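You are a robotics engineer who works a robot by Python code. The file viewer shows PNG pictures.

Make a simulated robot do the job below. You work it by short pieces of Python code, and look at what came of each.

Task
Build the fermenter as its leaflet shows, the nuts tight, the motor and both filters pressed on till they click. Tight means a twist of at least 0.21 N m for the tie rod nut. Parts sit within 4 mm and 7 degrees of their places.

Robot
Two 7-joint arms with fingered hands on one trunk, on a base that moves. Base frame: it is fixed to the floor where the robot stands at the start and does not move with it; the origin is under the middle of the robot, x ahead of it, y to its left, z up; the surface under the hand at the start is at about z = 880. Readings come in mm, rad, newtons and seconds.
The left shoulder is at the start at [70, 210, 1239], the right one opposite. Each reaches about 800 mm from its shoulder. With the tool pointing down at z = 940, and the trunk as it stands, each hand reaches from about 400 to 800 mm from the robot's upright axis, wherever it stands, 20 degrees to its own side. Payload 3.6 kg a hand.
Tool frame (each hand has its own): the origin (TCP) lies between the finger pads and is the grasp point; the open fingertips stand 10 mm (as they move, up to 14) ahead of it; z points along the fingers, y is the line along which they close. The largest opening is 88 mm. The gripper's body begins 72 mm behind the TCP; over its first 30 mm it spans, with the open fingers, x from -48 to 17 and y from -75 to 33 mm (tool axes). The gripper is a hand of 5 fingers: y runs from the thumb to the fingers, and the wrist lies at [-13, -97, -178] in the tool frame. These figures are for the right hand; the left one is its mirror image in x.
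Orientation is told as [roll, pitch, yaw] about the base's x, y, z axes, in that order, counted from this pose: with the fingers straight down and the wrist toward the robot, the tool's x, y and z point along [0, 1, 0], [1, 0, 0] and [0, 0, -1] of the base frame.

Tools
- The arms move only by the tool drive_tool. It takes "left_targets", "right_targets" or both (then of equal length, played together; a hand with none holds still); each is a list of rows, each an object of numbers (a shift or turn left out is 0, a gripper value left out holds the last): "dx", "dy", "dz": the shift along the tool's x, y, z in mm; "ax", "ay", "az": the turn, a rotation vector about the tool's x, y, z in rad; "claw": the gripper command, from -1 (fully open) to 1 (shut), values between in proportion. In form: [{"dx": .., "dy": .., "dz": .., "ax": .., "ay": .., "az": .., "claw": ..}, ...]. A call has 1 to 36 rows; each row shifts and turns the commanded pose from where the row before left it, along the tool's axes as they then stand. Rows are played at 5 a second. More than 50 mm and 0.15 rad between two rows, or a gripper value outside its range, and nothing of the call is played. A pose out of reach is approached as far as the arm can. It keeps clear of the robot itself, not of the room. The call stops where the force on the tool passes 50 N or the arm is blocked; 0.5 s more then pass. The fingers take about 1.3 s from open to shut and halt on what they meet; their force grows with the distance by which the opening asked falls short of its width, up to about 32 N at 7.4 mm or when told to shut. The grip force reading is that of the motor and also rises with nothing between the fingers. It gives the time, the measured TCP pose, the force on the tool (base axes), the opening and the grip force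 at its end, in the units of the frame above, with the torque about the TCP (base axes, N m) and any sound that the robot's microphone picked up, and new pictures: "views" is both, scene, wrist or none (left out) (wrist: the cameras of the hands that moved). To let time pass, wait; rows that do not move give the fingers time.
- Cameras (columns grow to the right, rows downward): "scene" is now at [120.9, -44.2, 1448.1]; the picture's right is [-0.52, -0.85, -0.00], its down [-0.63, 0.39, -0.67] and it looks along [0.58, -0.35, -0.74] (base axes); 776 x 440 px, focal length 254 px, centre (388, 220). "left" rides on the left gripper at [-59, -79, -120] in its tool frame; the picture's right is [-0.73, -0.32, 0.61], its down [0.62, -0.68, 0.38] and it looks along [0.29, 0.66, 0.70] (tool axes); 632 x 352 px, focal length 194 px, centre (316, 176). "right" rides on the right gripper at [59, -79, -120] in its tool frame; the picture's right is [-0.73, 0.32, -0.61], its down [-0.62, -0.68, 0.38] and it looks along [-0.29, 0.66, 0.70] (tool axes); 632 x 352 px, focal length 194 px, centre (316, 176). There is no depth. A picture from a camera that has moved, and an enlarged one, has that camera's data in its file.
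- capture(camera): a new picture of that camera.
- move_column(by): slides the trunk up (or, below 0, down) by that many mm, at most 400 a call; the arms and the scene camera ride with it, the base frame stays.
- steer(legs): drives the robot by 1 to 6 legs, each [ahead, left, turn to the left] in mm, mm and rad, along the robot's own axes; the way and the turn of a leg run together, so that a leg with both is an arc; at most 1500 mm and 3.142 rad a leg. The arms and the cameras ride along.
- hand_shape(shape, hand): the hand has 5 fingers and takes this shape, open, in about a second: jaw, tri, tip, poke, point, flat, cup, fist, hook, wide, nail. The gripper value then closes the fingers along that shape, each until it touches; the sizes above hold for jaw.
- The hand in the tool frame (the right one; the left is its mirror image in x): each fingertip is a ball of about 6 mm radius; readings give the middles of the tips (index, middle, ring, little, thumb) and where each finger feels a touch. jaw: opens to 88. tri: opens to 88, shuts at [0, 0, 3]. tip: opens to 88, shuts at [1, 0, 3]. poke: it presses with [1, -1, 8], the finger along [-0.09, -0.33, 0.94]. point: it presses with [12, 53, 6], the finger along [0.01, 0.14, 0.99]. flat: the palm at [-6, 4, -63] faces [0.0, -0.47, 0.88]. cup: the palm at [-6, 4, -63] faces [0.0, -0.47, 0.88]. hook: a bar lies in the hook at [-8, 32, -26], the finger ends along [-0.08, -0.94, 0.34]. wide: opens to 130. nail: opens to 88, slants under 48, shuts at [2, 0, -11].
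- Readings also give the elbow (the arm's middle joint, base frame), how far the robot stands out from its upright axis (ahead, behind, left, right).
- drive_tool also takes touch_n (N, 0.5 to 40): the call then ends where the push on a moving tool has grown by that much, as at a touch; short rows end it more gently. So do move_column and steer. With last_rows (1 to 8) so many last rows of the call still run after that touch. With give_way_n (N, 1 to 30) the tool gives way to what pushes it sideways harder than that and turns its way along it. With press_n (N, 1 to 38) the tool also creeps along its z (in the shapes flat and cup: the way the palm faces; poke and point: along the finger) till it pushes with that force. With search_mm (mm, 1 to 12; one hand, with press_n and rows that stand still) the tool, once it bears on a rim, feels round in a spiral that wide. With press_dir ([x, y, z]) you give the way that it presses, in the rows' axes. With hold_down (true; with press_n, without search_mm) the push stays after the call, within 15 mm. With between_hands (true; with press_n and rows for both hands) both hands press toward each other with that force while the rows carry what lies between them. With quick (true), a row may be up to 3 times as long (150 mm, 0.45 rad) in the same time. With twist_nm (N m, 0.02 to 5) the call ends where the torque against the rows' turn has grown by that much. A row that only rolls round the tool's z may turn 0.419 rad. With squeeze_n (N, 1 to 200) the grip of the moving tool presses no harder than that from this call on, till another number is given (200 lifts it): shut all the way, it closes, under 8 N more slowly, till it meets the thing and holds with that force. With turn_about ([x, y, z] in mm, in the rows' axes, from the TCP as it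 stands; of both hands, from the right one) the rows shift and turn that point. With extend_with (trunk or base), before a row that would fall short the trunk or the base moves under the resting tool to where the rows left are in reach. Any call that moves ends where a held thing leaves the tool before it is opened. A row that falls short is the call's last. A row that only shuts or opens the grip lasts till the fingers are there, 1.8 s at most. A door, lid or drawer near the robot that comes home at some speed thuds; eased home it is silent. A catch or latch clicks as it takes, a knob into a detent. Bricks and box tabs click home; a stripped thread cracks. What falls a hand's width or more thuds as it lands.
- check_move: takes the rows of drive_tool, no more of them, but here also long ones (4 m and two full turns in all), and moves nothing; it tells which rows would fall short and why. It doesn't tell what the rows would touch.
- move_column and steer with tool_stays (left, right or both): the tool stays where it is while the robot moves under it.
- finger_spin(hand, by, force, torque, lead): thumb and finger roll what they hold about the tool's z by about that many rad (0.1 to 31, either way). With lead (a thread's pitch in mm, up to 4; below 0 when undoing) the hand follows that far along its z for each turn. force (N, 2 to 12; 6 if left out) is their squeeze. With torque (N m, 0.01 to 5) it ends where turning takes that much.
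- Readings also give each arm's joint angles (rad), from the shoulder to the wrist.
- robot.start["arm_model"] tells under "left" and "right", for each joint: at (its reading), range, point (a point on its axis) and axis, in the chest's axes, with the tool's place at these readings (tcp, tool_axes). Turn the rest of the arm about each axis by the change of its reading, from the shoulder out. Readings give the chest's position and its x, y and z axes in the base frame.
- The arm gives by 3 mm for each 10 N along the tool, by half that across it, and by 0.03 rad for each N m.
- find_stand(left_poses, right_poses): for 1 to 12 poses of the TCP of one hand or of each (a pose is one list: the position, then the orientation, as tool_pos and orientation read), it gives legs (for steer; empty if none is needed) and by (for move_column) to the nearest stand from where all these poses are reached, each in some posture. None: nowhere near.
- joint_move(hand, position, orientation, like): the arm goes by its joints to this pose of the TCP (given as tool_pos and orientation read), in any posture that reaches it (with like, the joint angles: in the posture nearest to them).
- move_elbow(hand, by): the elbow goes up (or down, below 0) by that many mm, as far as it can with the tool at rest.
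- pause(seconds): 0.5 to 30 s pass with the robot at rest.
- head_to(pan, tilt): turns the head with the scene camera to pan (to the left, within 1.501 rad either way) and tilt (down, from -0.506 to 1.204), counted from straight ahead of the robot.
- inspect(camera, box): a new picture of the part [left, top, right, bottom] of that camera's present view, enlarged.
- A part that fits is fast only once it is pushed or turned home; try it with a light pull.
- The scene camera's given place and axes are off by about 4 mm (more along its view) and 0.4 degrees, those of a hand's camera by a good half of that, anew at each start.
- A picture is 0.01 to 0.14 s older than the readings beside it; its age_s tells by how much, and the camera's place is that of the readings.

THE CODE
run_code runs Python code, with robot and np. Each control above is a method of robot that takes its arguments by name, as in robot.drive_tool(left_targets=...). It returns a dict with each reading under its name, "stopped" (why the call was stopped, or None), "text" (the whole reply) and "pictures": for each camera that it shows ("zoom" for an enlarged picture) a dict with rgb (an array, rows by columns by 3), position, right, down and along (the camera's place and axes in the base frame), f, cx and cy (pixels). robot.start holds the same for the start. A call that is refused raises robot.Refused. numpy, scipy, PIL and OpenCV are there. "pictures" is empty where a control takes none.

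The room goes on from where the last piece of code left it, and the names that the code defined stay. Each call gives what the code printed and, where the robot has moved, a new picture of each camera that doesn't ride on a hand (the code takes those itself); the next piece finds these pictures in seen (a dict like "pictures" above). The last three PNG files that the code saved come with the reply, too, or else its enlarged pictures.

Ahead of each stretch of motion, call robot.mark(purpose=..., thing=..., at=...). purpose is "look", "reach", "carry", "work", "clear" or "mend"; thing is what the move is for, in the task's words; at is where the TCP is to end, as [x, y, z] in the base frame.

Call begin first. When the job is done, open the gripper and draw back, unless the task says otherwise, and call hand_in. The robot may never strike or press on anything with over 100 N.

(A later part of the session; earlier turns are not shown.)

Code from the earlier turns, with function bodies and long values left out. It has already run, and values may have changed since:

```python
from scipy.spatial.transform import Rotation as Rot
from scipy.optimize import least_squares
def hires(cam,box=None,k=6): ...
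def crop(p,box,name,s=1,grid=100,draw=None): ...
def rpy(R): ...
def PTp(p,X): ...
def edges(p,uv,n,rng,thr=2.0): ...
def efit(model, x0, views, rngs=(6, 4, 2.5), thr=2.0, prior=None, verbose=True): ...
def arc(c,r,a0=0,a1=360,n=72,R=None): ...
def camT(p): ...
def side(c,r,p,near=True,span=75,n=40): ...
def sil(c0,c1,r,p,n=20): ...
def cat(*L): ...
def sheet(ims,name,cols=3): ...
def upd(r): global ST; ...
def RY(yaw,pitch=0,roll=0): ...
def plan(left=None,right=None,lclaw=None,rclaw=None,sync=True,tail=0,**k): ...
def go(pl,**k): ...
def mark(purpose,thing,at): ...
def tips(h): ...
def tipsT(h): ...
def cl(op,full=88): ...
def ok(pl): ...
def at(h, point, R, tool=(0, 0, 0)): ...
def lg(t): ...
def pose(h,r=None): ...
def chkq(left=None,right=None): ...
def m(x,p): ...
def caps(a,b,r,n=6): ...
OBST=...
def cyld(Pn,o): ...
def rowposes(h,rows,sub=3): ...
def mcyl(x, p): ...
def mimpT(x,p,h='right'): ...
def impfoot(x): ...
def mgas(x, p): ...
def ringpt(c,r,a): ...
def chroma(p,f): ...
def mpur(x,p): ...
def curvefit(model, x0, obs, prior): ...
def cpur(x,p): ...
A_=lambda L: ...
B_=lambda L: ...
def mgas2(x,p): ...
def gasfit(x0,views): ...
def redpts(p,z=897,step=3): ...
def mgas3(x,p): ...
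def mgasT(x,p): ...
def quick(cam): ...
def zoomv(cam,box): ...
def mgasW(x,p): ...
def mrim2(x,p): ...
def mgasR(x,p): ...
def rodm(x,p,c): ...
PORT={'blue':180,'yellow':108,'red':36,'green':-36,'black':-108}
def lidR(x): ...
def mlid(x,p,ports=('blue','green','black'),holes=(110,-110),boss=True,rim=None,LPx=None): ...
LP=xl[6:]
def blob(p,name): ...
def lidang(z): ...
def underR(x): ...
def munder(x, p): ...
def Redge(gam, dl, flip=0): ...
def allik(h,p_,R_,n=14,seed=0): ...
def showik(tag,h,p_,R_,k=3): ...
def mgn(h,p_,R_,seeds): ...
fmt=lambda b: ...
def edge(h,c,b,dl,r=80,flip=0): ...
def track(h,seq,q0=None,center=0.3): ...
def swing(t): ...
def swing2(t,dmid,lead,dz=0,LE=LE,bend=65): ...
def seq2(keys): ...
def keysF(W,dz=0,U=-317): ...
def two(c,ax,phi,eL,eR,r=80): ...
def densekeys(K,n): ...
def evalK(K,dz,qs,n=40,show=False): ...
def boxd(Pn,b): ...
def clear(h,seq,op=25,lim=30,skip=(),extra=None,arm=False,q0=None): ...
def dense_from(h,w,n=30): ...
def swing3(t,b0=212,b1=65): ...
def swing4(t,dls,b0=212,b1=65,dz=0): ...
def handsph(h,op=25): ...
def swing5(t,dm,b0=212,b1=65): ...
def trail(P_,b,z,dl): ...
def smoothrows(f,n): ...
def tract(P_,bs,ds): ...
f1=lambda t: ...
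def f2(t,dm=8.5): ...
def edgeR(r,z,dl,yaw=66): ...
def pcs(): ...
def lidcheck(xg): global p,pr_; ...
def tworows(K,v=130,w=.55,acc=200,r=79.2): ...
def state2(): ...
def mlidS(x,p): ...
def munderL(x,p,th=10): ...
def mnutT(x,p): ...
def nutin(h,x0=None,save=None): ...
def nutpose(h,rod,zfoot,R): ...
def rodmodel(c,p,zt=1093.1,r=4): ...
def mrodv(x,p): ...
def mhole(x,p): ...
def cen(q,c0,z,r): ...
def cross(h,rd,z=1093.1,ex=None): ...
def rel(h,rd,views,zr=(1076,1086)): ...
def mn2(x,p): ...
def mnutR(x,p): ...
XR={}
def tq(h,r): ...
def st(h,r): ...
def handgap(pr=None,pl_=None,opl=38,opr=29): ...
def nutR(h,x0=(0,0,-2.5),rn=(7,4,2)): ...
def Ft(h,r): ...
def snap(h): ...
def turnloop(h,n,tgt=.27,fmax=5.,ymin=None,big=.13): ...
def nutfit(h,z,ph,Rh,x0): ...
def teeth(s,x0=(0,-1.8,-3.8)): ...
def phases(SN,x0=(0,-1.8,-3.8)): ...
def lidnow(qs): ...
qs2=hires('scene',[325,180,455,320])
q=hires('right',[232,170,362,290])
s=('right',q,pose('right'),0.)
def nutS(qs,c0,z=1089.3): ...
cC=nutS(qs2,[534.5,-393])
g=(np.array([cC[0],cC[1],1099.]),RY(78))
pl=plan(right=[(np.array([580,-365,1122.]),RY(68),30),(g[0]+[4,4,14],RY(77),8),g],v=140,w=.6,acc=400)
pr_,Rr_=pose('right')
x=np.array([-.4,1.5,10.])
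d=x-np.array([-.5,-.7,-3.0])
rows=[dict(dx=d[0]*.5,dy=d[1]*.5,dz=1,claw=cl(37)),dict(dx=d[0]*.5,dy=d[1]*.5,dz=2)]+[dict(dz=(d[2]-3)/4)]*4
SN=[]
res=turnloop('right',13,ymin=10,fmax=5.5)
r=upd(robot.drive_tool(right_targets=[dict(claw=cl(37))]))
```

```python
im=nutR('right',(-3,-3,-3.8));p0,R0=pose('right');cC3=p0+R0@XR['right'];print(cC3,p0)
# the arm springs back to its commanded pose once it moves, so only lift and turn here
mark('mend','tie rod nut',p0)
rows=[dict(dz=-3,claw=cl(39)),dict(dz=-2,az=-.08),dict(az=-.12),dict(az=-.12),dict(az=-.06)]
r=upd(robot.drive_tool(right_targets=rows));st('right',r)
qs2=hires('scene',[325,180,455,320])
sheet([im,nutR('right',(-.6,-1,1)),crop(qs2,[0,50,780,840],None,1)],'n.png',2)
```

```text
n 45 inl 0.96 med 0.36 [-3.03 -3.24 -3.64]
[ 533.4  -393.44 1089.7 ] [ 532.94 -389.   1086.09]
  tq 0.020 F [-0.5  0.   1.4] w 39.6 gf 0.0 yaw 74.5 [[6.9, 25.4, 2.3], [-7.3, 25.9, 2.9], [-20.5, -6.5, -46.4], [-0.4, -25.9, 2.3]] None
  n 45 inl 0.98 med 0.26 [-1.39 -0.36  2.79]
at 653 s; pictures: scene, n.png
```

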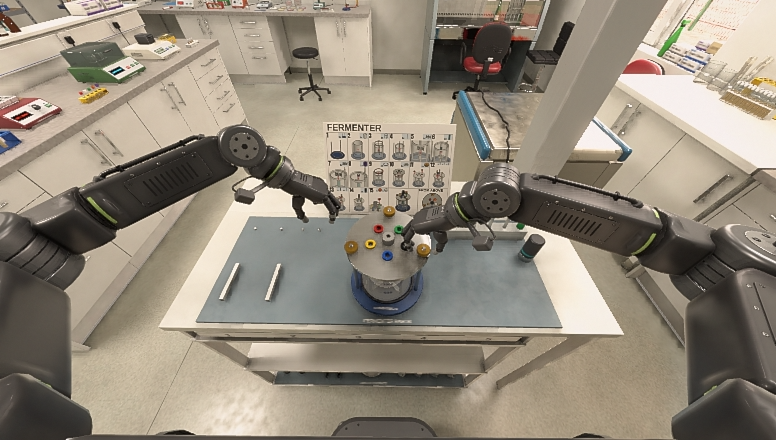

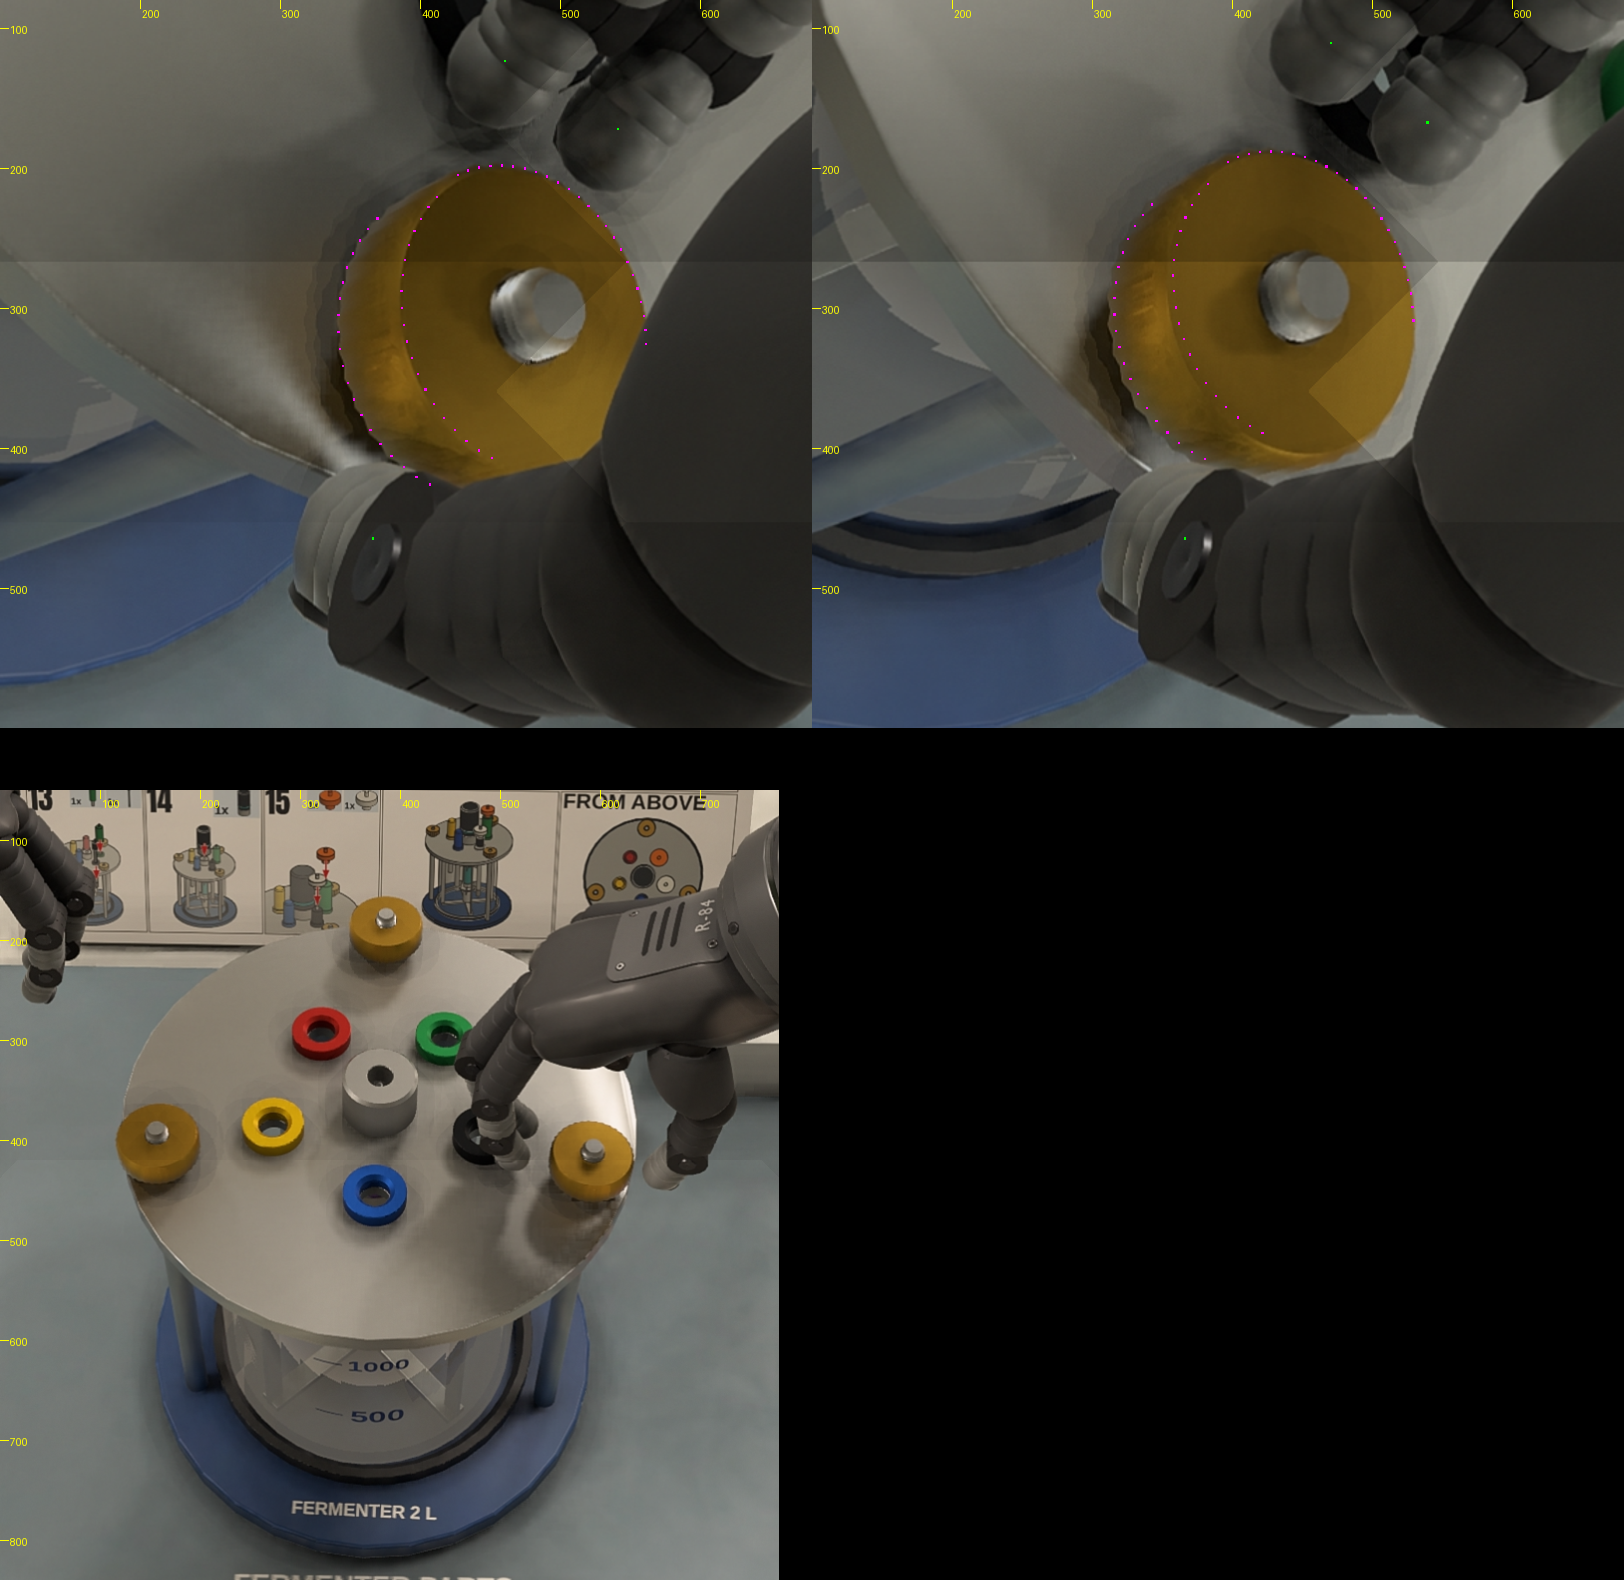

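```python
SN=[]
mark('work','tie rod nut',pose('right')[0]-[0,0,4])
r=upd(robot.drive_tool(right_targets=[dict(dx=-1.7,dy=-.3,dz=2,claw=cl(35)),dict(dz=2.1),dict(claw=1),{}],squeeze_n=22));st('right',r);snap('right')
prev=0
for a in (.13,.11,.08,.05,.04,.04,.04,.04):
    r=upd(robot.drive_tool(right_targets=[dict(az=a)]));st('right',r);snap('right');t_=-tq('right',r)
    if r['stopped'] or t_>=.265 or (t_>=.245 and prev>=.235) or abs(Ft('right',r)[0])>6 or tips('right')[4,0]>3.5: break
    prev=t_
mark('clear','tie rod nut',pose('right')[0])
r=upd(robot.drive_tool(right_targets=[dict(claw=cl(37))]));st('right',r);snap('right')
phases(SN,(.5,-1,-3))
```

```text
tq 0.070 F [ 0.  -0.7 -0.2] w 18.9 gf 21.8 yaw 74.5 [[8.3, 15.5, 2.5], [-9.1, 14.1, 1.7], [-20.9, -5.5, -53.5], [0.9, -18.9, 2.2]] None
  tq -0.030 F [ 1.2 -0.4 -1. ] w 18.0 gf 22.3 yaw 67.0 [[8.2, 13.8, 3.0], [-10.1, 13.7, 2.9], [-21.3, -4.7, -53.4], [-1.7, -18.6, 1.8]] None
  tq -0.120 F [ 2.8 -0.2  1.1] w 18.5 gf 21.9 yaw 60.8 [[6.9, 13.9, 2.8], [-10.1, 13.7, 2.9], [-21.3, -4.6, -54.7], [-3.9, -18.8, 2.5]] None
  tq -0.240 F [ 3.3 -0.1 -0.8] w 17.9 gf 22.4 yaw 56.4 [[6.9, 13.9, 2.8], [-7.7, 14.3, 3.3], [-21.3, -4.6, -54.7], [-3.9, -18.8, 2.5]] None
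  tq -0.320 F [4.9 1.5 1.2] w 17.9 gf 21.8 yaw 54.0 [[6.9, 13.9, 2.8], [-7.7, 14.3, 3.3], [-21.3, -4.6, -54.7], [-3.9, -18.8, 2.5]] None
  tq 0.030 F [-0.6  0.3 -1.5] w 36.8 gf 0.1 yaw 54.3 [[6.9, 24.4, 3.4], [-7.0, 23.8, 3.8], [-20.9, -5.5, -48.3], [-1.3, -25.8, 1.6]] None
yaw 74.5 tq 0.07 nut phase 0.06 amp 217 [ 1.3  -1.81 -4.31]
yaw 67.0 tq -0.03 nut phase 9.65 amp 169 [ 0.5  -2.   -3.99]
yaw 60.8 tq -0.12 nut phase 9.71 amp 213 [-0.5  -2.6  -4.53]
yaw 56.4 tq -0.24 nut phase 0.08 amp 290 [-0.58 -2.63 -4.46]
yaw 54.0 tq -0.32 nut phase 9.53 amp 343 [-0.68 -2.59 -4.2 ]
yaw 54.3 tq 0.03 nut phase 9.72 amp 394 [-0.37 -2.1  -4.18]
at 661 s; pictures: scene, n.png
```

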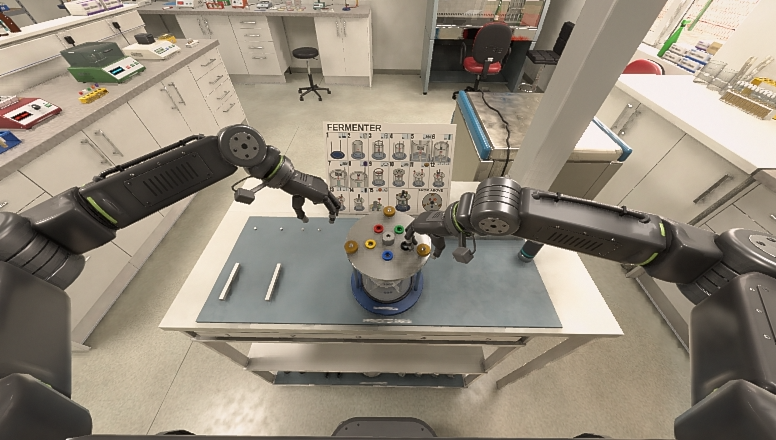

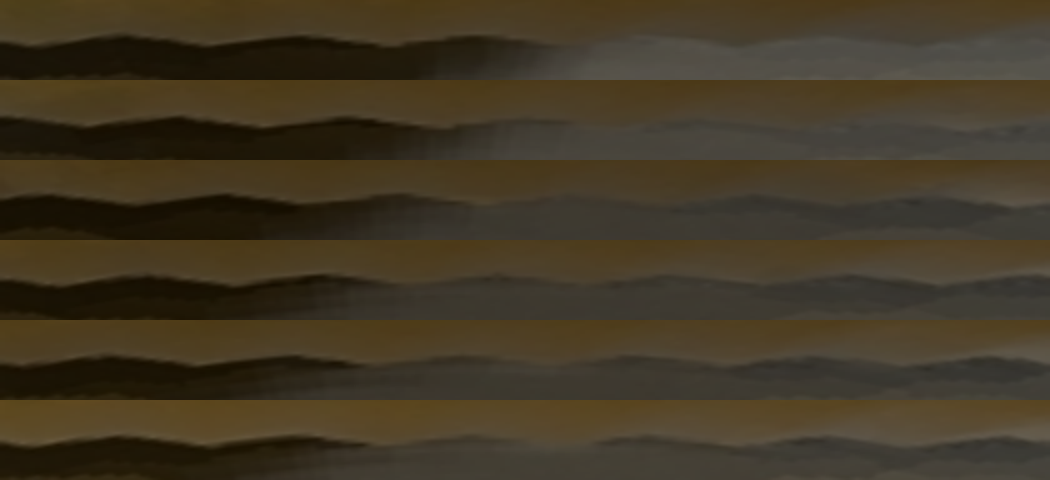

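```python
qs2=hires('scene',[325,180,455,320])
print(LP,PORT)
LC=np.array([564.6,-315.2]);LA=-1.7
def portxy(k): a=np.radians(PORT[k]+LA);return LC+41*np.array([np.cos(a),np.sin(a)])
def mport(x,p,z=1079.3):
    c=np.array([x[0],x[1],z]);return cat(side(c,11.3,p,False,70,14),side(c-[0,0,5.8],11.3,p,True,60,10),arc(c,7,0,360,16))
PP={}
for k in ('blue','yellow','red','green'):
    PP[k]=efit(mport,portxy(k),[qs2],rngs=(6,4,2),prior=[3,3],thr=1)
A_=np.array([[np.cos(np.radians(PORT[k])),np.sin(np.radians(PORT[k]))] for k in PP]);Bm=np.array([PP[k] for k in PP])
def f(x):
    a=np.radians(x[2]);Rz=np.array([[np.cos(a),-np.sin(a)],[np.sin(a),np.cos(a)]]);return (x[:2]+41*A_@Rz.T-Bm).ravel()
s=least_squares(f,[*LC,LA]);print(s.x,s.fun);LC=s.x[:2];LA=s.x[2]
for k,a in (('A',110),('B',0),('C',-110)):
    c=LC+83*np.array([np.cos(np.radians(a+LA)),np.sin(np.radians(a+LA))]);OBST['nut'+k]=(c[0],c[1],15,1073,1094);OBST['rod'+k]=(c[0],c[1],5,886,1094)
OBST['lid']=(*LC,97,1065,1080);OBST['boss']=(*LC,14,1065,1094)
PRB={'red':((734.8,-535.7),1045.8),'yellow':((734.9,-583.8),1026),'blue':((735.1,-632),1036),'black':((735.3,-680.2),1046.4),'green':((735.4,-728.3),980.4)}
for k,(xy,zt) in PRB.items():
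    for yaw in (0,15,30,45):
        print(k,yaw,end=' ');clear('right',[(np.array([*xy,zt+2-8.]),RY(yaw))],30,25,skip=(k,'table'),arm=True)
```

```text
[11.34  5.04 96.39  4.78  7.06 19.63  5.86] {'blue': 180, 'yellow': 108, 'red': 36, 'green': -36, 'black': -108}
  n 39 inl 1.00 med 0.06 [ 521.83 -314.96]
  n 39 inl 1.00 med 0.06 [ 551.51 -276.71]
  n 39 inl 1.00 med 0.03 [ 596.9 -293. ]
  n 39 inl 1.00 med 0.20 [ 595.35 -341.28]
[ 562.93 -316.13   -1.75] [ 0.12  0.08 -0.04 -0.06 -0.08 -0.06 -0.    0.04]
red 0 right clear {} of 1 ik err 0 margin 0.43
red 15 right clear {} of 1 ik err 0 margin 0.55
red 30 right clear {} of 1 ik err 0 margin 0.60
red 45 right clear {'yellow': (21.5, 0, [0.0, -21.0, 2.0])} of 1 ik err 0 margin 0.55
yellow 0 right clear {'blue': (15.1, 0, [-38.0, -3.0, -42.0])} of 1 ik err 0 margin 0.52
yellow 15 right clear {'blue': (15.3, 0, [-38.0, -3.0, -42.0])} of 1 ik err 0 margin 0.63
yellow 30 right clear {'red': (20.2, 0, [4.0, 31.0, -30.0]), 'blue': (17.9, 0, [-38.0, -3.0, -42.0])} of 1 ik err 0 margin 0.64
yellow 45 right clear {'red': (12.3, 0, [4.0, 31.0, -30.0]), 'blue': (15.5, 0, [2.0, -31.0, -20.0])} of 1 ik err 0 margin 0.54
blue 0 right clear {'black': (6.1, 0, [-38.0, -3.0, -42.0])} of 1 ik err 0 margin 0.56
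blue 15 right clear {'black': (6.4, 0, [-38.0, -3.0, -42.0])} of 1 ik err 0 margin 0.64
blue 30 right clear {'black': (10.2, 0, [-38.0, -3.0, -42.0])} of 1 ik err 0 margin 0.61
blue 45 right clear {'yellow': (20.0, 0, [1.0, 23.0, -2.0]), 'black': (15.3, 0, [2.0, -31.0, -20.0])} of 1 ik err 0 margin 0.47
black 0 right clear {} of 1 ik err 0 margin 0.59
black 15 right clear {} of 1 ik err 0 margin 0.63
black 30 right clear {} of 1 ik err 0 margin 0.55
black 45 right clear {'blue': (20.1, 0, [1.0, 23.0, -2.0])} of 1 ik err 0 margin 0.38
green 0 right clear {'motor': (22.4, 0, [2.0, -31.0, -20.0]), 'black': (22.8, 0, [2.0, 5.0, -87.0])} of 1 ik err 0 margin 0.77
green 15 right clear {'motor': (22.3, 0, [2.0, -31.0, -20.0]), 'black': (20.6, 0, [7.0, 22.0, -75.0])} of 1 ik err 0 margin 0.73
green 30 right clear {'black': (14.8, 0, [7.0, 22.0, -75.0])} of 1 ik err 0 margin 0.54
green 45 right clear {'black': (8.1, 0, [6.0, 31.0, -51.0])} of 1 ik err 16 margin 0.05
at 661 s; pictures: 2210_zoom.png, 2211_zoom.png, 2212_zoom.png
```

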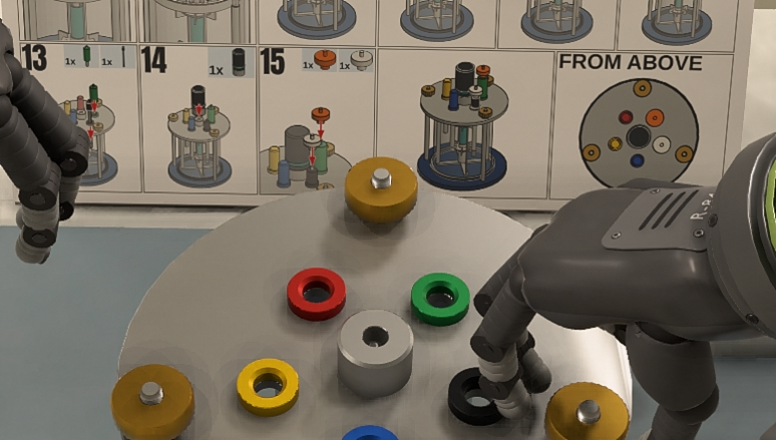

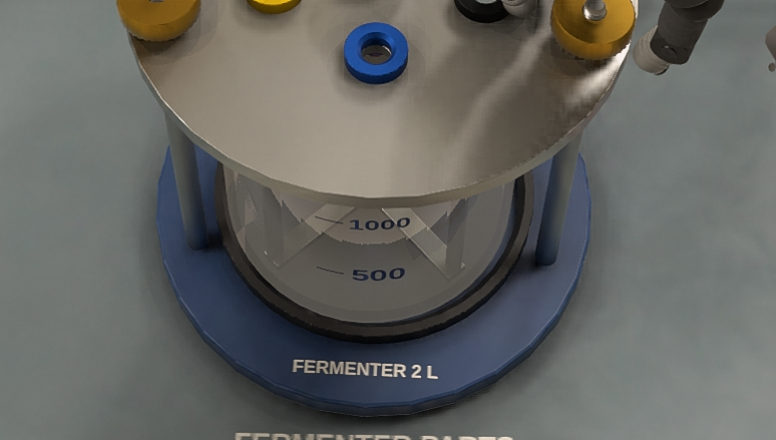

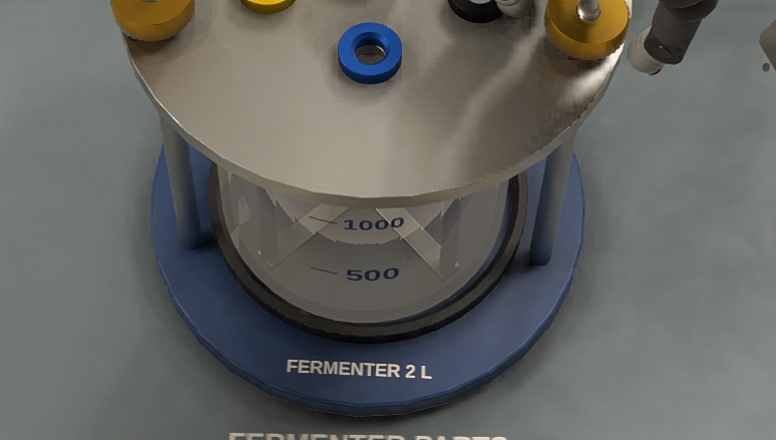

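```python
def seqprobe(k,yg=35,yi=60,zc=None):
    xy,zt=PRB[k];L=zt+2-8-891;zg=zt+2-8;px=portxy(k)
    zc=zc or 1108+L
    return [(np.array([*xy,zg+40]),RY(yg)),(np.array([*xy,zg]),RY(yg)),(np.array([*xy,zg+60]),RY(yg)),(np.array([660,-480,zc]),RY((yg+yi)/2)),(np.array([*px,zc]),RY(yi)),(np.array([*px,1090+L]),RY(yi)),(np.array([*px,1112]),RY(yi))]
p0,R0=pose('right')
for k in ('blue','yellow','red','black'):
  for yi in (50,70):
    w=[(p0+[0,0,40],R0)]+seqprobe(k,yi=yi);t=chkq(right=w)['text'].split('\n')[0]
    pl=plan(right=w);ps=rowposes('right',pl['right_targets'],1);tr=track('right',ps,None,center=.1)
    print(k,yi,t[:150],'| err %.0f margin %.2f'%(max(a[1] for a in tr),min(a[2] for a in tr)))
```

```text
blue 50 every row is in reach | err 0 margin 0.34
blue 70 every row is in reach | err 0 margin 0.32
yellow 50 every row is in reach | err 0 margin 0.35
yellow 70 every row is in reach | err 0 margin 0.33
red 50 every row is in reach | err 0 margin 0.33
red 70 every row is in reach | err 0 margin 0.31
black 50 every row is in reach | err 0 margin 0.34
black 70 every row is in reach | err 0 margin 0.31
at 661 s; pictures: scene
```

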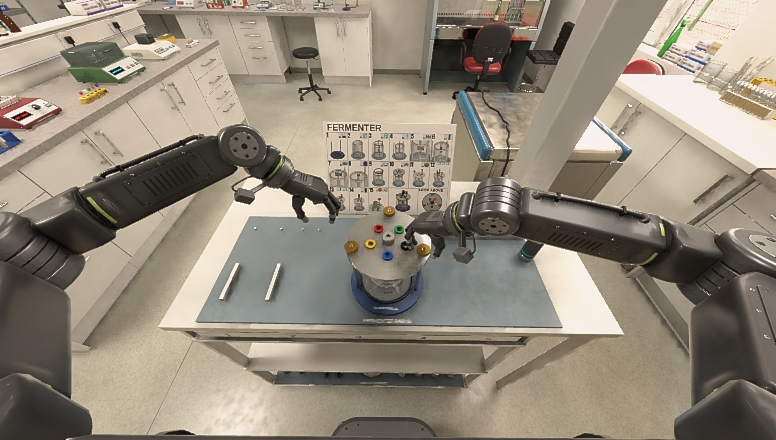

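```python
p0,R0=pose('right');xy,zt=PRB['blue']
g=(np.array([*xy,zt+2+13.]),RY(38))
pl=plan(right=[(p0+[0,0,32],R0,14),(np.array([640,-540,1130.]),RY(44),50),(g[0]+[0,0,35],g[1],20),g],rclaw=lambda i,n:cl(37) if i<3 else cl(31),v=220,w=.6,acc=450)
print(len(pl['right_targets']),ok(pl));clear('right',pl,31,20,arm=True)
mark('reach','blue probe',g[0]-[0,0,21]);r=go(pl)
def mhead(x,p,R=8.8,L=39):
    c=np.array(x[:3]);return cat(side(c-[0,0,.8],R-.2,p,False,80,20),sil(c-[0,0,L-3],c-[0,0,3],R,p,12),side(c-[0,0,L-.5],R-.1,p,True,65,12))
q=hires('right',[222,160,362,300]);x=efit(mhead,[*xy,zt+1.5],[q],rngs=(16,8,4,2),prior=[3,3,2],thr=1)
qs=quick('scene');u,v=PTp(qs,np.array([[*xy,zt-20]]))[0];qs=hires('scene',[u-60,v-35,u+60,v+35])
sheet([crop(q,[0,0,840,840],None,1,draw=[(PTp(q,mhead(x,q)[0]),(255,0,255)),(PTp(q,tipsT('right')),(0,255,0))]),crop(qs,[0,0,774,438],None,1)],'n.png',2)
```

```text
12 True
right clear {'rodC': (6.9, 0, [0.0, -22.0, 2.0]), 'vessel': (10.4, 0, [-8.0, 22.0, 3.0]), 'blue': (9.3, 24, [0.0, -22.0, 2.0]), 'lid': (-3.6, 0, [-8.0, 22.0, 3.0]), 'nutC': (-3.1, 0, [0.0, -22.0, 2.0])} of 25 ik err 0 margin 0.35
t 664.0 stopped: None
  right [ 731.26 -635.81 1051.65] [-0.11  0.34 37.12] F [-0.4  -0.43  0.4 ] M [-0.01  0.04  0.  ] w 31.0 gf 0.0 q [ 1.24  0.86 -1.29  1.11  1.68 -0.92 -0.54]
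  > right joints allow a turn about the tool's z of: [2.269, -0.524]
  n 56 inl 1.00 med 0.24 [ 732.6  -632.24 1038.82]
at 664 s; pictures: scene, n.png
```

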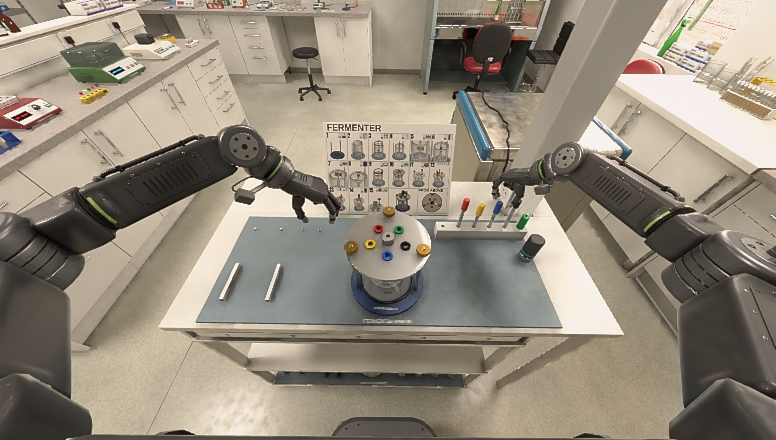

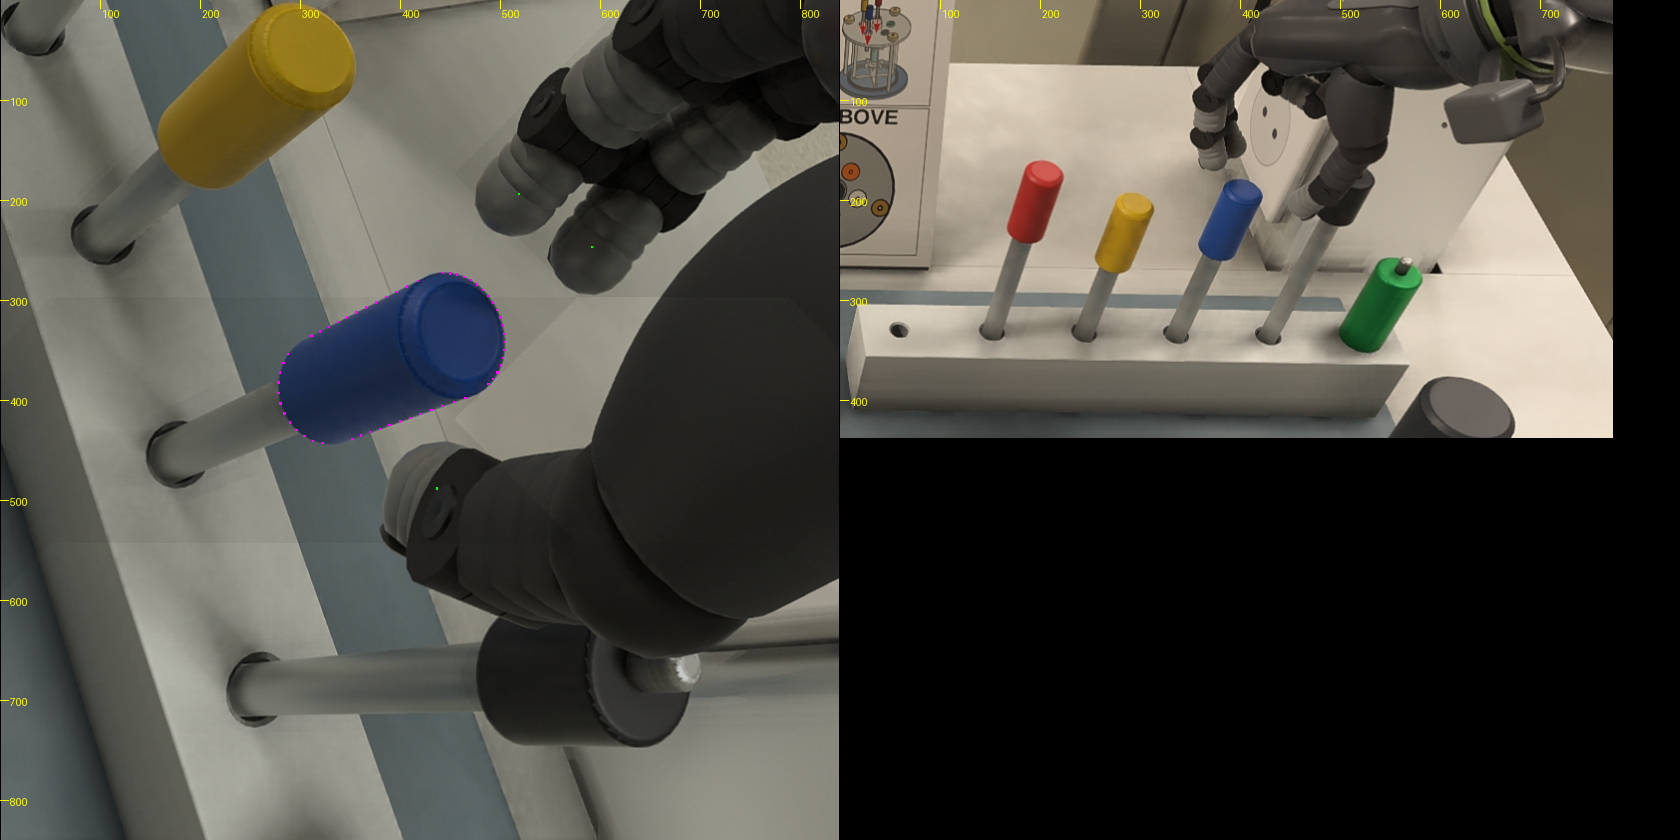

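```python
def mheadT(x,p,R=8.8,L=39,rod=None):
    # head top in the tool frame, and lean
    h=p['cam'];ph,Rh=pose(h);Ri=Rh@Rot.from_rotvec([x[3],x[4],0]).as_matrix();c=ph+Rh@x[:3];ax=Ri[:,2];v=Ri.T@(camT(p)-c);a0=np.degrees(np.arctan2(v[1],v[0]))
    L_=[arc(c+ax*.8,R-.2,a0+100,a0+260,18,Ri),sil(c+ax*18,c+ax*(L-2),R,p,8),arc(c+ax*(L-.5),R-.1,a0-65,a0+65,12,Ri)]
    if rod: L_.append(sil(c+ax*(L+14),c+ax*rod,4.9,p,20))
    return cat(*L_)
def headin(rod,x0=(0,-1,-8,0,0),R=8.8,L=39):
    global XH
    q=hires('right',[205,175,350,290]);m=lambda x,p:mheadT(x,p,R,L,rod)
    x=efit(lambda x,p:mheadT(x,p,R,L,None),x0,[q],rngs=(12,6,3),prior=[2,2,1.5,.05,.05],thr=1,verbose=False)
    XH=efit(m,x,[q],rngs=(8,4,2),prior=[2,2,1.5,.1,.1],thr=1);print(' lean deg',np.degrees(XH[3:]),tips('right')[[0,1,4]].tolist())
    return crop(q,[0,0,870,690],None,1,draw=[(PTp(q,m(XH,q)[0]),(255,0,255)),(PTp(q,tipsT('right')),(0,255,0))])
def grab(c,name,depth=8,sq=6,lift=25,yaw=None,op=None):
    p0,R0=pose('right');Rg=RY(yaw if yaw is not None else np.degrees(rpy(R0))[2]);g=at('right',c,Rg,[0,-1,-depth])
    mark('reach',name,g[0])
    r=go(plan(right=[(g[0]+[0,0,depth+8],Rg,6),g],v=45,acc=150,rclaw=None if op is None else cl(op)),touch_n=3)
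    if r['stopped']: return r
    r=upd(robot.drive_tool(right_targets=[dict(claw=1),{}],squeeze_n=sq));st('right',r)
    mark('carry',name,g[0]+[0,0,lift]);p0,R0=pose('right')
    r=upd(robot.drive_tool(**plan(right=[(p0+[0,0,lift],R0)],v=50,acc=150)));st('right',r);return r
r=grab([733.0,-632.2,1038.2],'blue probe')
sheet([headin(75)],'n.png',2)
```

```text
t 665.5 stopped: None
  right [ 734.47 -631.   1031.33] [-0.25 -0.13 37.1 ] F [-0.41  0.71 -0.3 ] M [-0.03  0.01  0.02] w 31.0 gf 0.0 q [ 1.2   0.84 -1.29  1.07  1.68 -0.88 -0.56]
  > right joints allow a turn about the tool's z of: [2.269, -0.524]
  tq -0.040 F [-1.  -0.1 -0.4] w 10.8 gf 5.5 yaw 37.1 [[8.1, 10.1, 2.9], [-6.8, 10.0, 3.2], [-20.3, -5.6, -49.0], [0.5, -13.8, 2.6]] None
  tq 0.000 F [ 0.1 -0.5 -0. ] w 9.4 gf 5.8 yaw 37.0 [[8.1, 10.1, 2.9], [-7.0, 8.6, 3.6], [-21.2, -5.2, -55.4], [0.0, -13.7, 2.9]] None
  n 83 inl 0.94 med 0.25 [ 1.28 -2.07 -7.62  0.    0.  ]
 lean deg [0.11 0.  ] [[8.1, 10.1, 2.9], [-7.0, 8.6, 3.6], [0.0, -13.7, 2.9]]
at 668 s; pictures: scene, n.png
```

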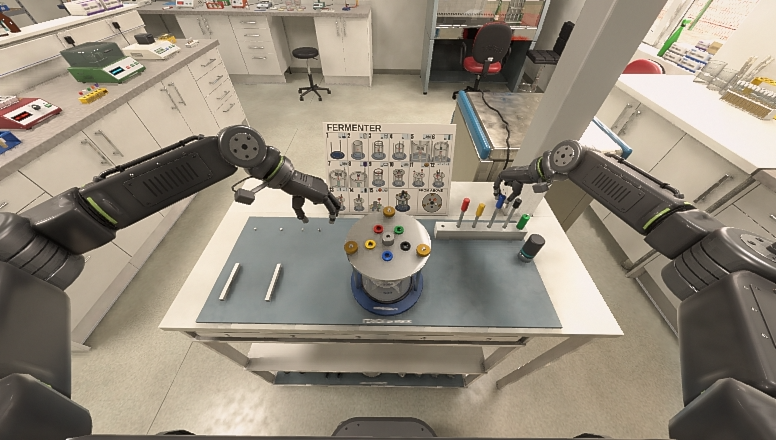

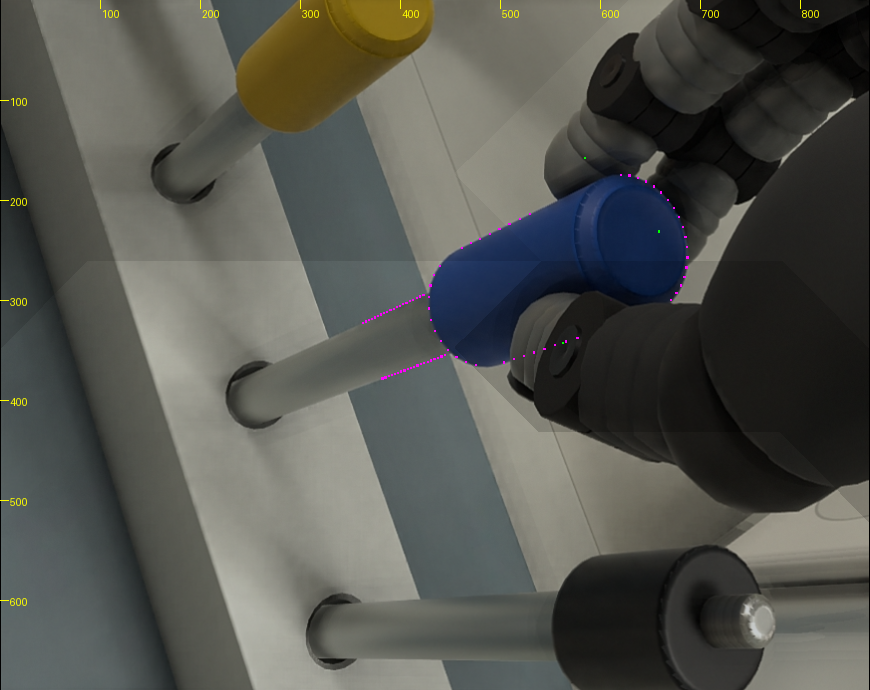

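```python
def probeex(L,dep=8): return np.array([[0,-1,z,5.5] for z in np.linspace(10,L-dep-5,12)])
def carryprobe(k,name,L,yi,zpass=1112,zh=1091,out=30,dry=False,mid=None):
    p0,R0=pose('right');x=XH;Ri=Rot.from_rotvec([x[3],x[4],0]).as_matrix();tip=x[:3]+Ri[:,2]*L
    Rg=RY(yi);px=portxy(k);g=at('right',[*px,zh],Rg,[0,-1.5,tip[2]]);zc=zpass+tip[2]
    d=np.array([660,-470.])-px;d/=np.linalg.norm(d)
    y0=np.degrees(rpy(R0))[2]
    w=[(p0+[0,0,out+25],R0,22),(np.array([*(mid if mid is not None else (670,min(p0[1]+60,-500))),zc+5]),RY(y0*.6+yi*.4),70),(np.array([*(g[0][:2]+d*6),zc]),Rg,14),g]
    pl=plan(right=w,v=190,w=.5,acc=350);good=ok(pl);print(len(pl['right_targets']))
    clear('right',pl,20,16,extra=probeex(L,-x[2]),arm=True,skip=(k,))
    print('gap',min(round(handgap(a,None,42,20)) for a in rowposes('right',pl['right_targets'],1)))
    return pl,g,good
pl,g,good=carryprobe('blue','blue probe',147,55)
```

```text
17
right clear {'lid': (10.5, 34, [0.0, -1.0, 134.0]), 'rack': (-17.8, 0, [0.0, -1.0, 134.0])} of 35 ik err 0 margin 0.31
gap 100
at 668 s; pictures: scene
```

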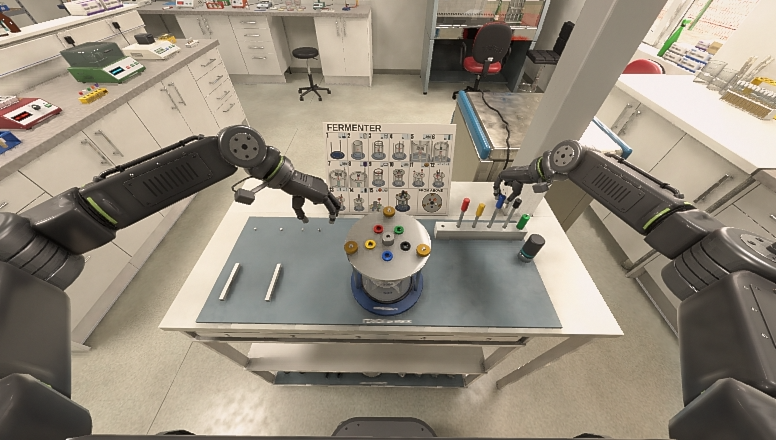

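```python
mark('carry','blue probe',g[0]);r=go(pl);OBST.pop('blue')
def tipviews(k,z=1095):
    px=portxy(k);V_=[]
    for cam,(a,b) in (('scene',(64,36)),('left',(52,45)),('right',(52,29))):
        q=quick(cam);u,v=PTp(q,np.array([[*px,z if cam!='right' else 1085]]))[0];V_.append(hires(cam,[u-a,v-b-(4 if cam=='scene' else 0),u+a,v+b]))
    return V_
def showtip(k,Vs,L,name='n.png',extra=None):
    ph,Rh=pose('right');Ri=Rh@Rot.from_rotvec([XH[3],XH[4],0]).as_matrix();c=ph+Rh@XH[:3];tip=c+Ri[:,2]*L;print('tip by hand model',tip,'port',portxy(k))
    ims=[crop(q,[0,0,q['rgb'].shape[1],q['rgb'].shape[0]],None,1.2,50,draw=[(PTp(q,cat(sil(tip-Ri[:,2]*50,tip,4.9,q,10),arc(tip,4.9,n=16))[0]),(255,0,255)),(PTp(q,mport(portxy(k),q)[0]),(0,255,0))]) for q in Vs]
    sheet(ims+([extra] if extra else []),name,2);return tip
im=headin(120,XH);Vs=tipviews('blue');tip=showtip('blue',Vs,147,extra=im)
```

```text
t 673.1 stopped: None
  right [ 523.4  -314.56 1232.23] [ 0.06  0.08 54.86] F [-0.25  0.14 -1.1 ] M [ 0.01 -0.02  0.01] w 9.3 gf 5.7 q [ 1.66  0.64 -1.37  2.09  1.43 -1.2   0.56]
  > right_touch: [[5.8, 6.4, 3.2], [-5.7, 5.8, 3.2], -, -, [-0.6, -9.0, 3.0]]
  > right joints allow a turn about the tool's z of: [2.269, -1.571]
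  n 83 inl 0.94 med 0.21 [ 1.13 -1.69 -7.52  0.01  0.  ]
 lean deg [0.77 0.05] [[8.7, 9.0, 4.1], [-7.0, 8.6, 3.6], [0.1, -13.9, 1.6]]
tip by hand model [ 520.02 -316.9  1092.77] port [ 521.95 -314.88]
at 673 s; pictures: scene, n.png
```

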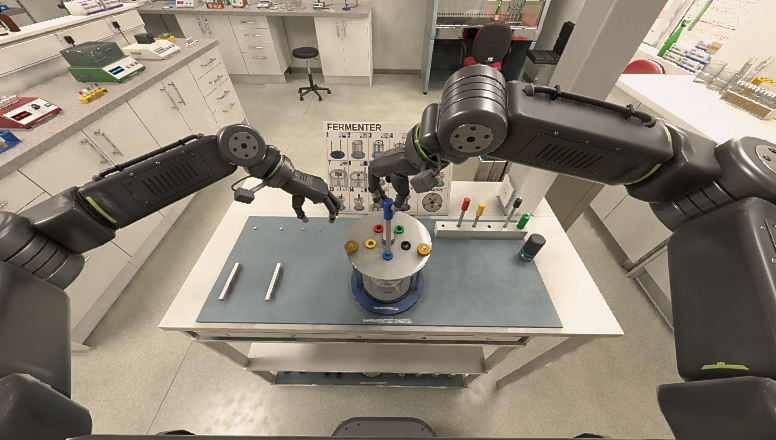

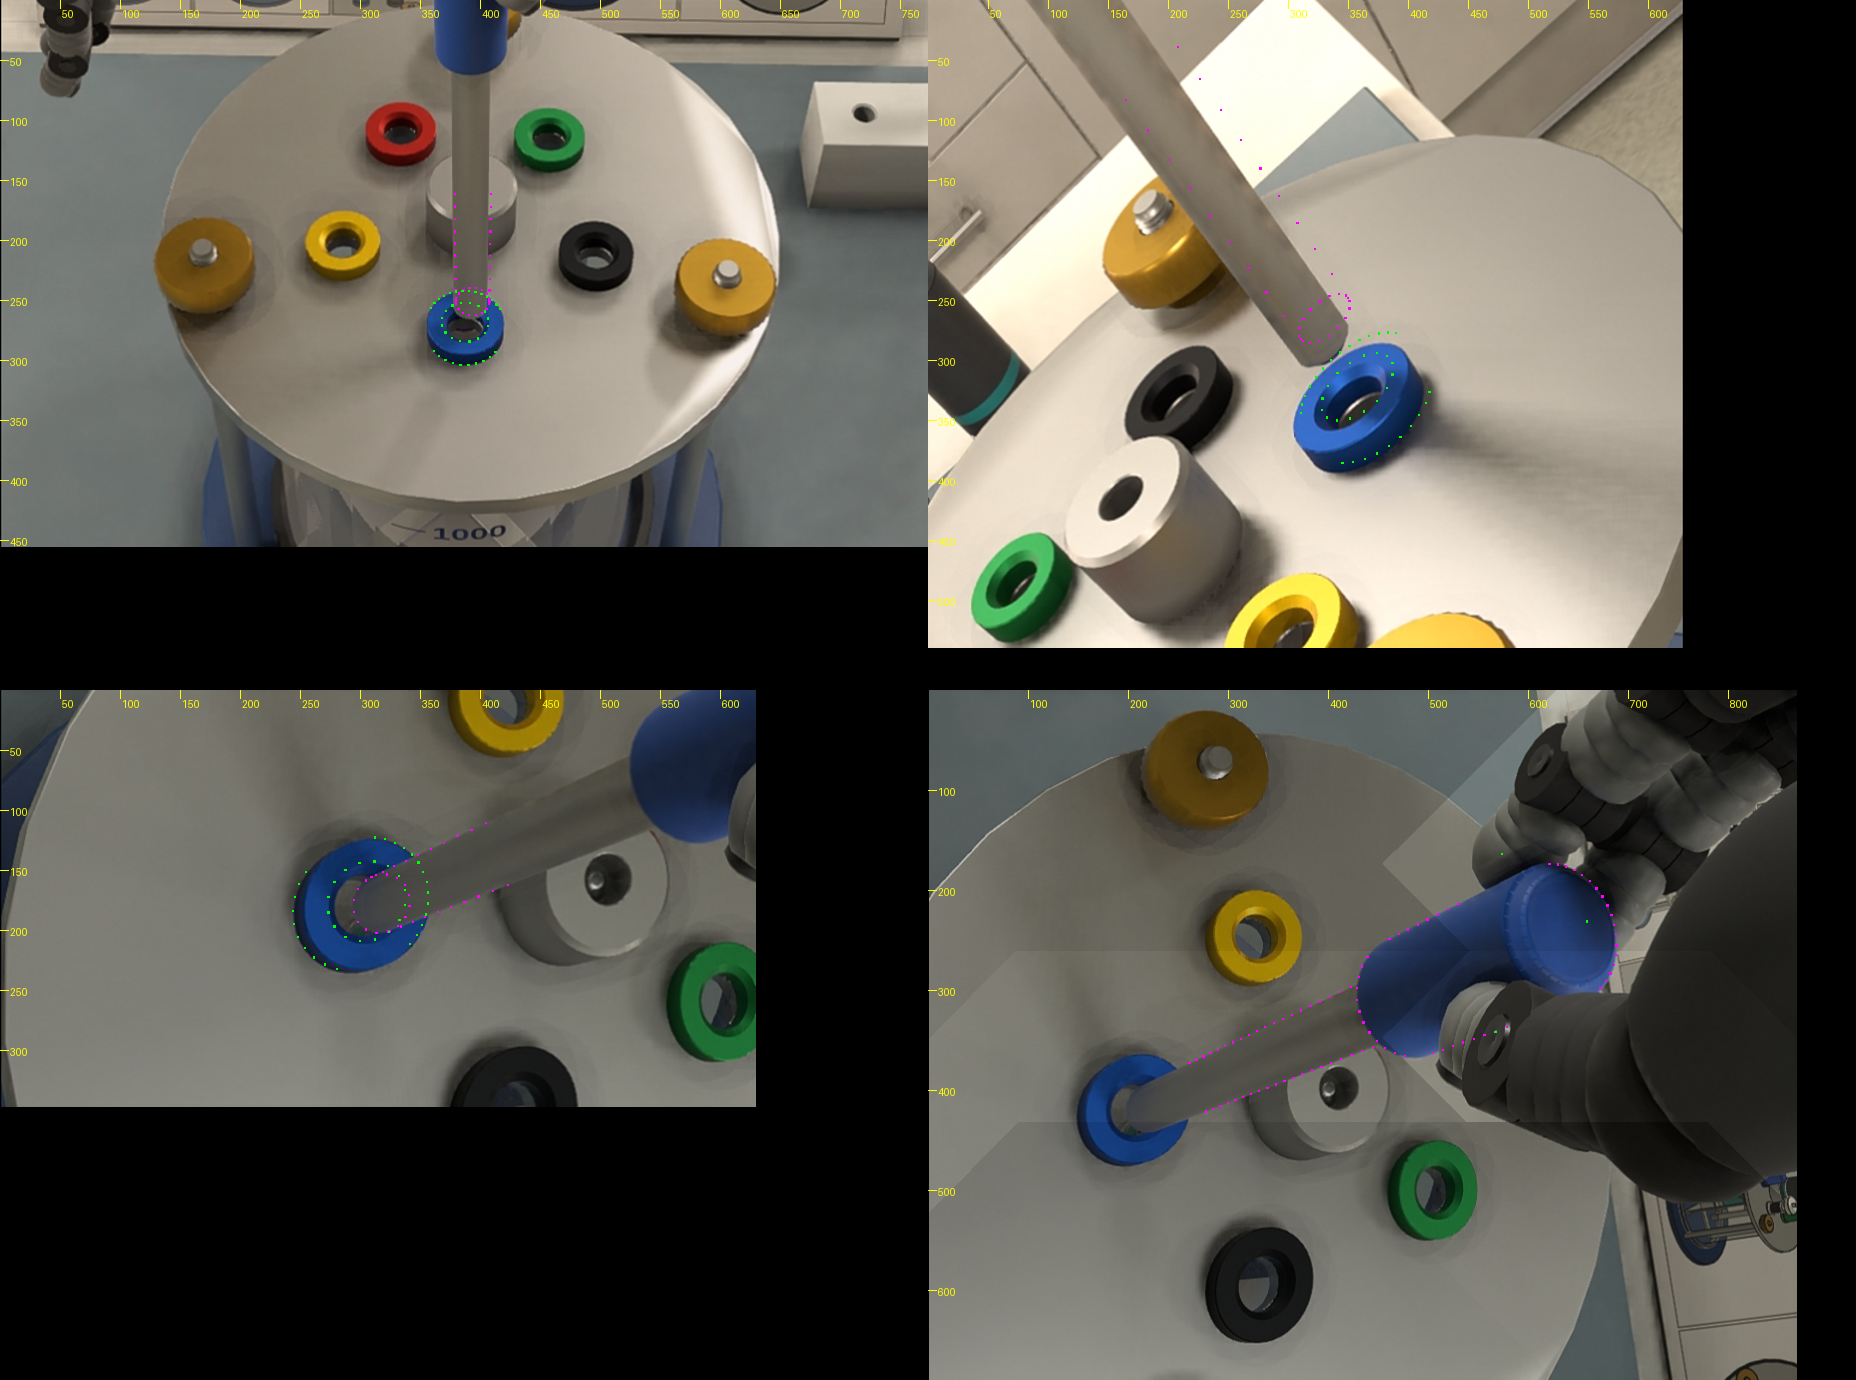

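```python
def regport(q,k,ks=None):
    # shift the picture's centre so that the known ports fall on their images
    ks=ks or [k];q=dict(q);px=portxy(k);best=None
    for d0 in ([0,0],[1.5,1.5],[-1.5,1.5],[1.5,-1.5],[-1.5,-1.5]):
        m=lambda x,p:cat(*[mport(portxy(j)+x,p) for j in ks])
        x=efit(m,d0,[q],rngs=(8,4,2),prior=[3,3],thr=1,verbose=False)
        a,b=m(x,q);ua,ub=PTp(q,a),PTp(q,b);t=ub-ua;t/=np.linalg.norm(t,axis=1)[:,None];n=np.stack([-t[:,1],t[:,0]],1);e,okk=edges(q,ua,n,2,1)
        sc=np.sum(np.abs(((ua-e)*n).sum(1))[okk]<.6)
        if best is None or sc>best[0]: best=(sc,x)
    x=best[1];d=PTp(q,np.array([[*(px+x),1079.3]]))[0]-PTp(q,np.array([[*px,1079.3]]))[0];q['cx']+=d[0];q['cy']+=d[1];print('  reg',q['cam'],x,best[0]);return q
def mtip(x,p,n=60,r=4.9):
    t=np.array(x[:3]);ax=np.array([x[3],x[4],1.]);ax/=np.linalg.norm(ax);v=camT(p)-t;a0=np.degrees(np.arctan2(v[1],v[0]))
    return cat(sil(t+ax*(4 if p['cam']!='scene' else 12),t+ax*n,r,p,18),arc(t+ax*.6,r-.4,a0-60,a0+60,10))
def fittip(k,Vs,t0,n=60,lean0=(0,0)):
    Vr=[regport(q,k) for q in Vs];x=efit(lambda x,p:mtip(x,p,n),[*t0,*lean0],Vr,rngs=(16,10,6,3,2),prior=[4,4,4,.1,.1],thr=1)
    sheet([crop(q,[0,0,q['rgb'].shape[1],q['rgb'].shape[0]],None,1.2,50,draw=[(PTp(q,mtip(x,q,n)[0]),(255,0,255)),(PTp(q,mport(portxy(k),q)[0]),(0,255,0))]) for q in Vr],'n.png',2)
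    print('tip - port',x[:2]-portxy(k),'height',x[2]-1079.3,'lean deg (top toward +w,+u)',np.degrees(x[3:]));return x
x=fittip('blue',Vs,[521.5,-316.7,1090.5],lean0=(.04,.01))
```

```text
reg scene [-0.05 -0.14] 31
  reg left [1.94 0.86] 38
  reg right [ 0.11 -0.42] 25
  n 138 inl 0.99 med 0.24 [ 520.46 -316.33 1088.93    0.02    0.01]
tip - port [-1.5  -1.46] height 9.629553265306185 lean deg (top toward +w,+u) [1.21 0.8 ]
at 673 s; pictures: n.png
```

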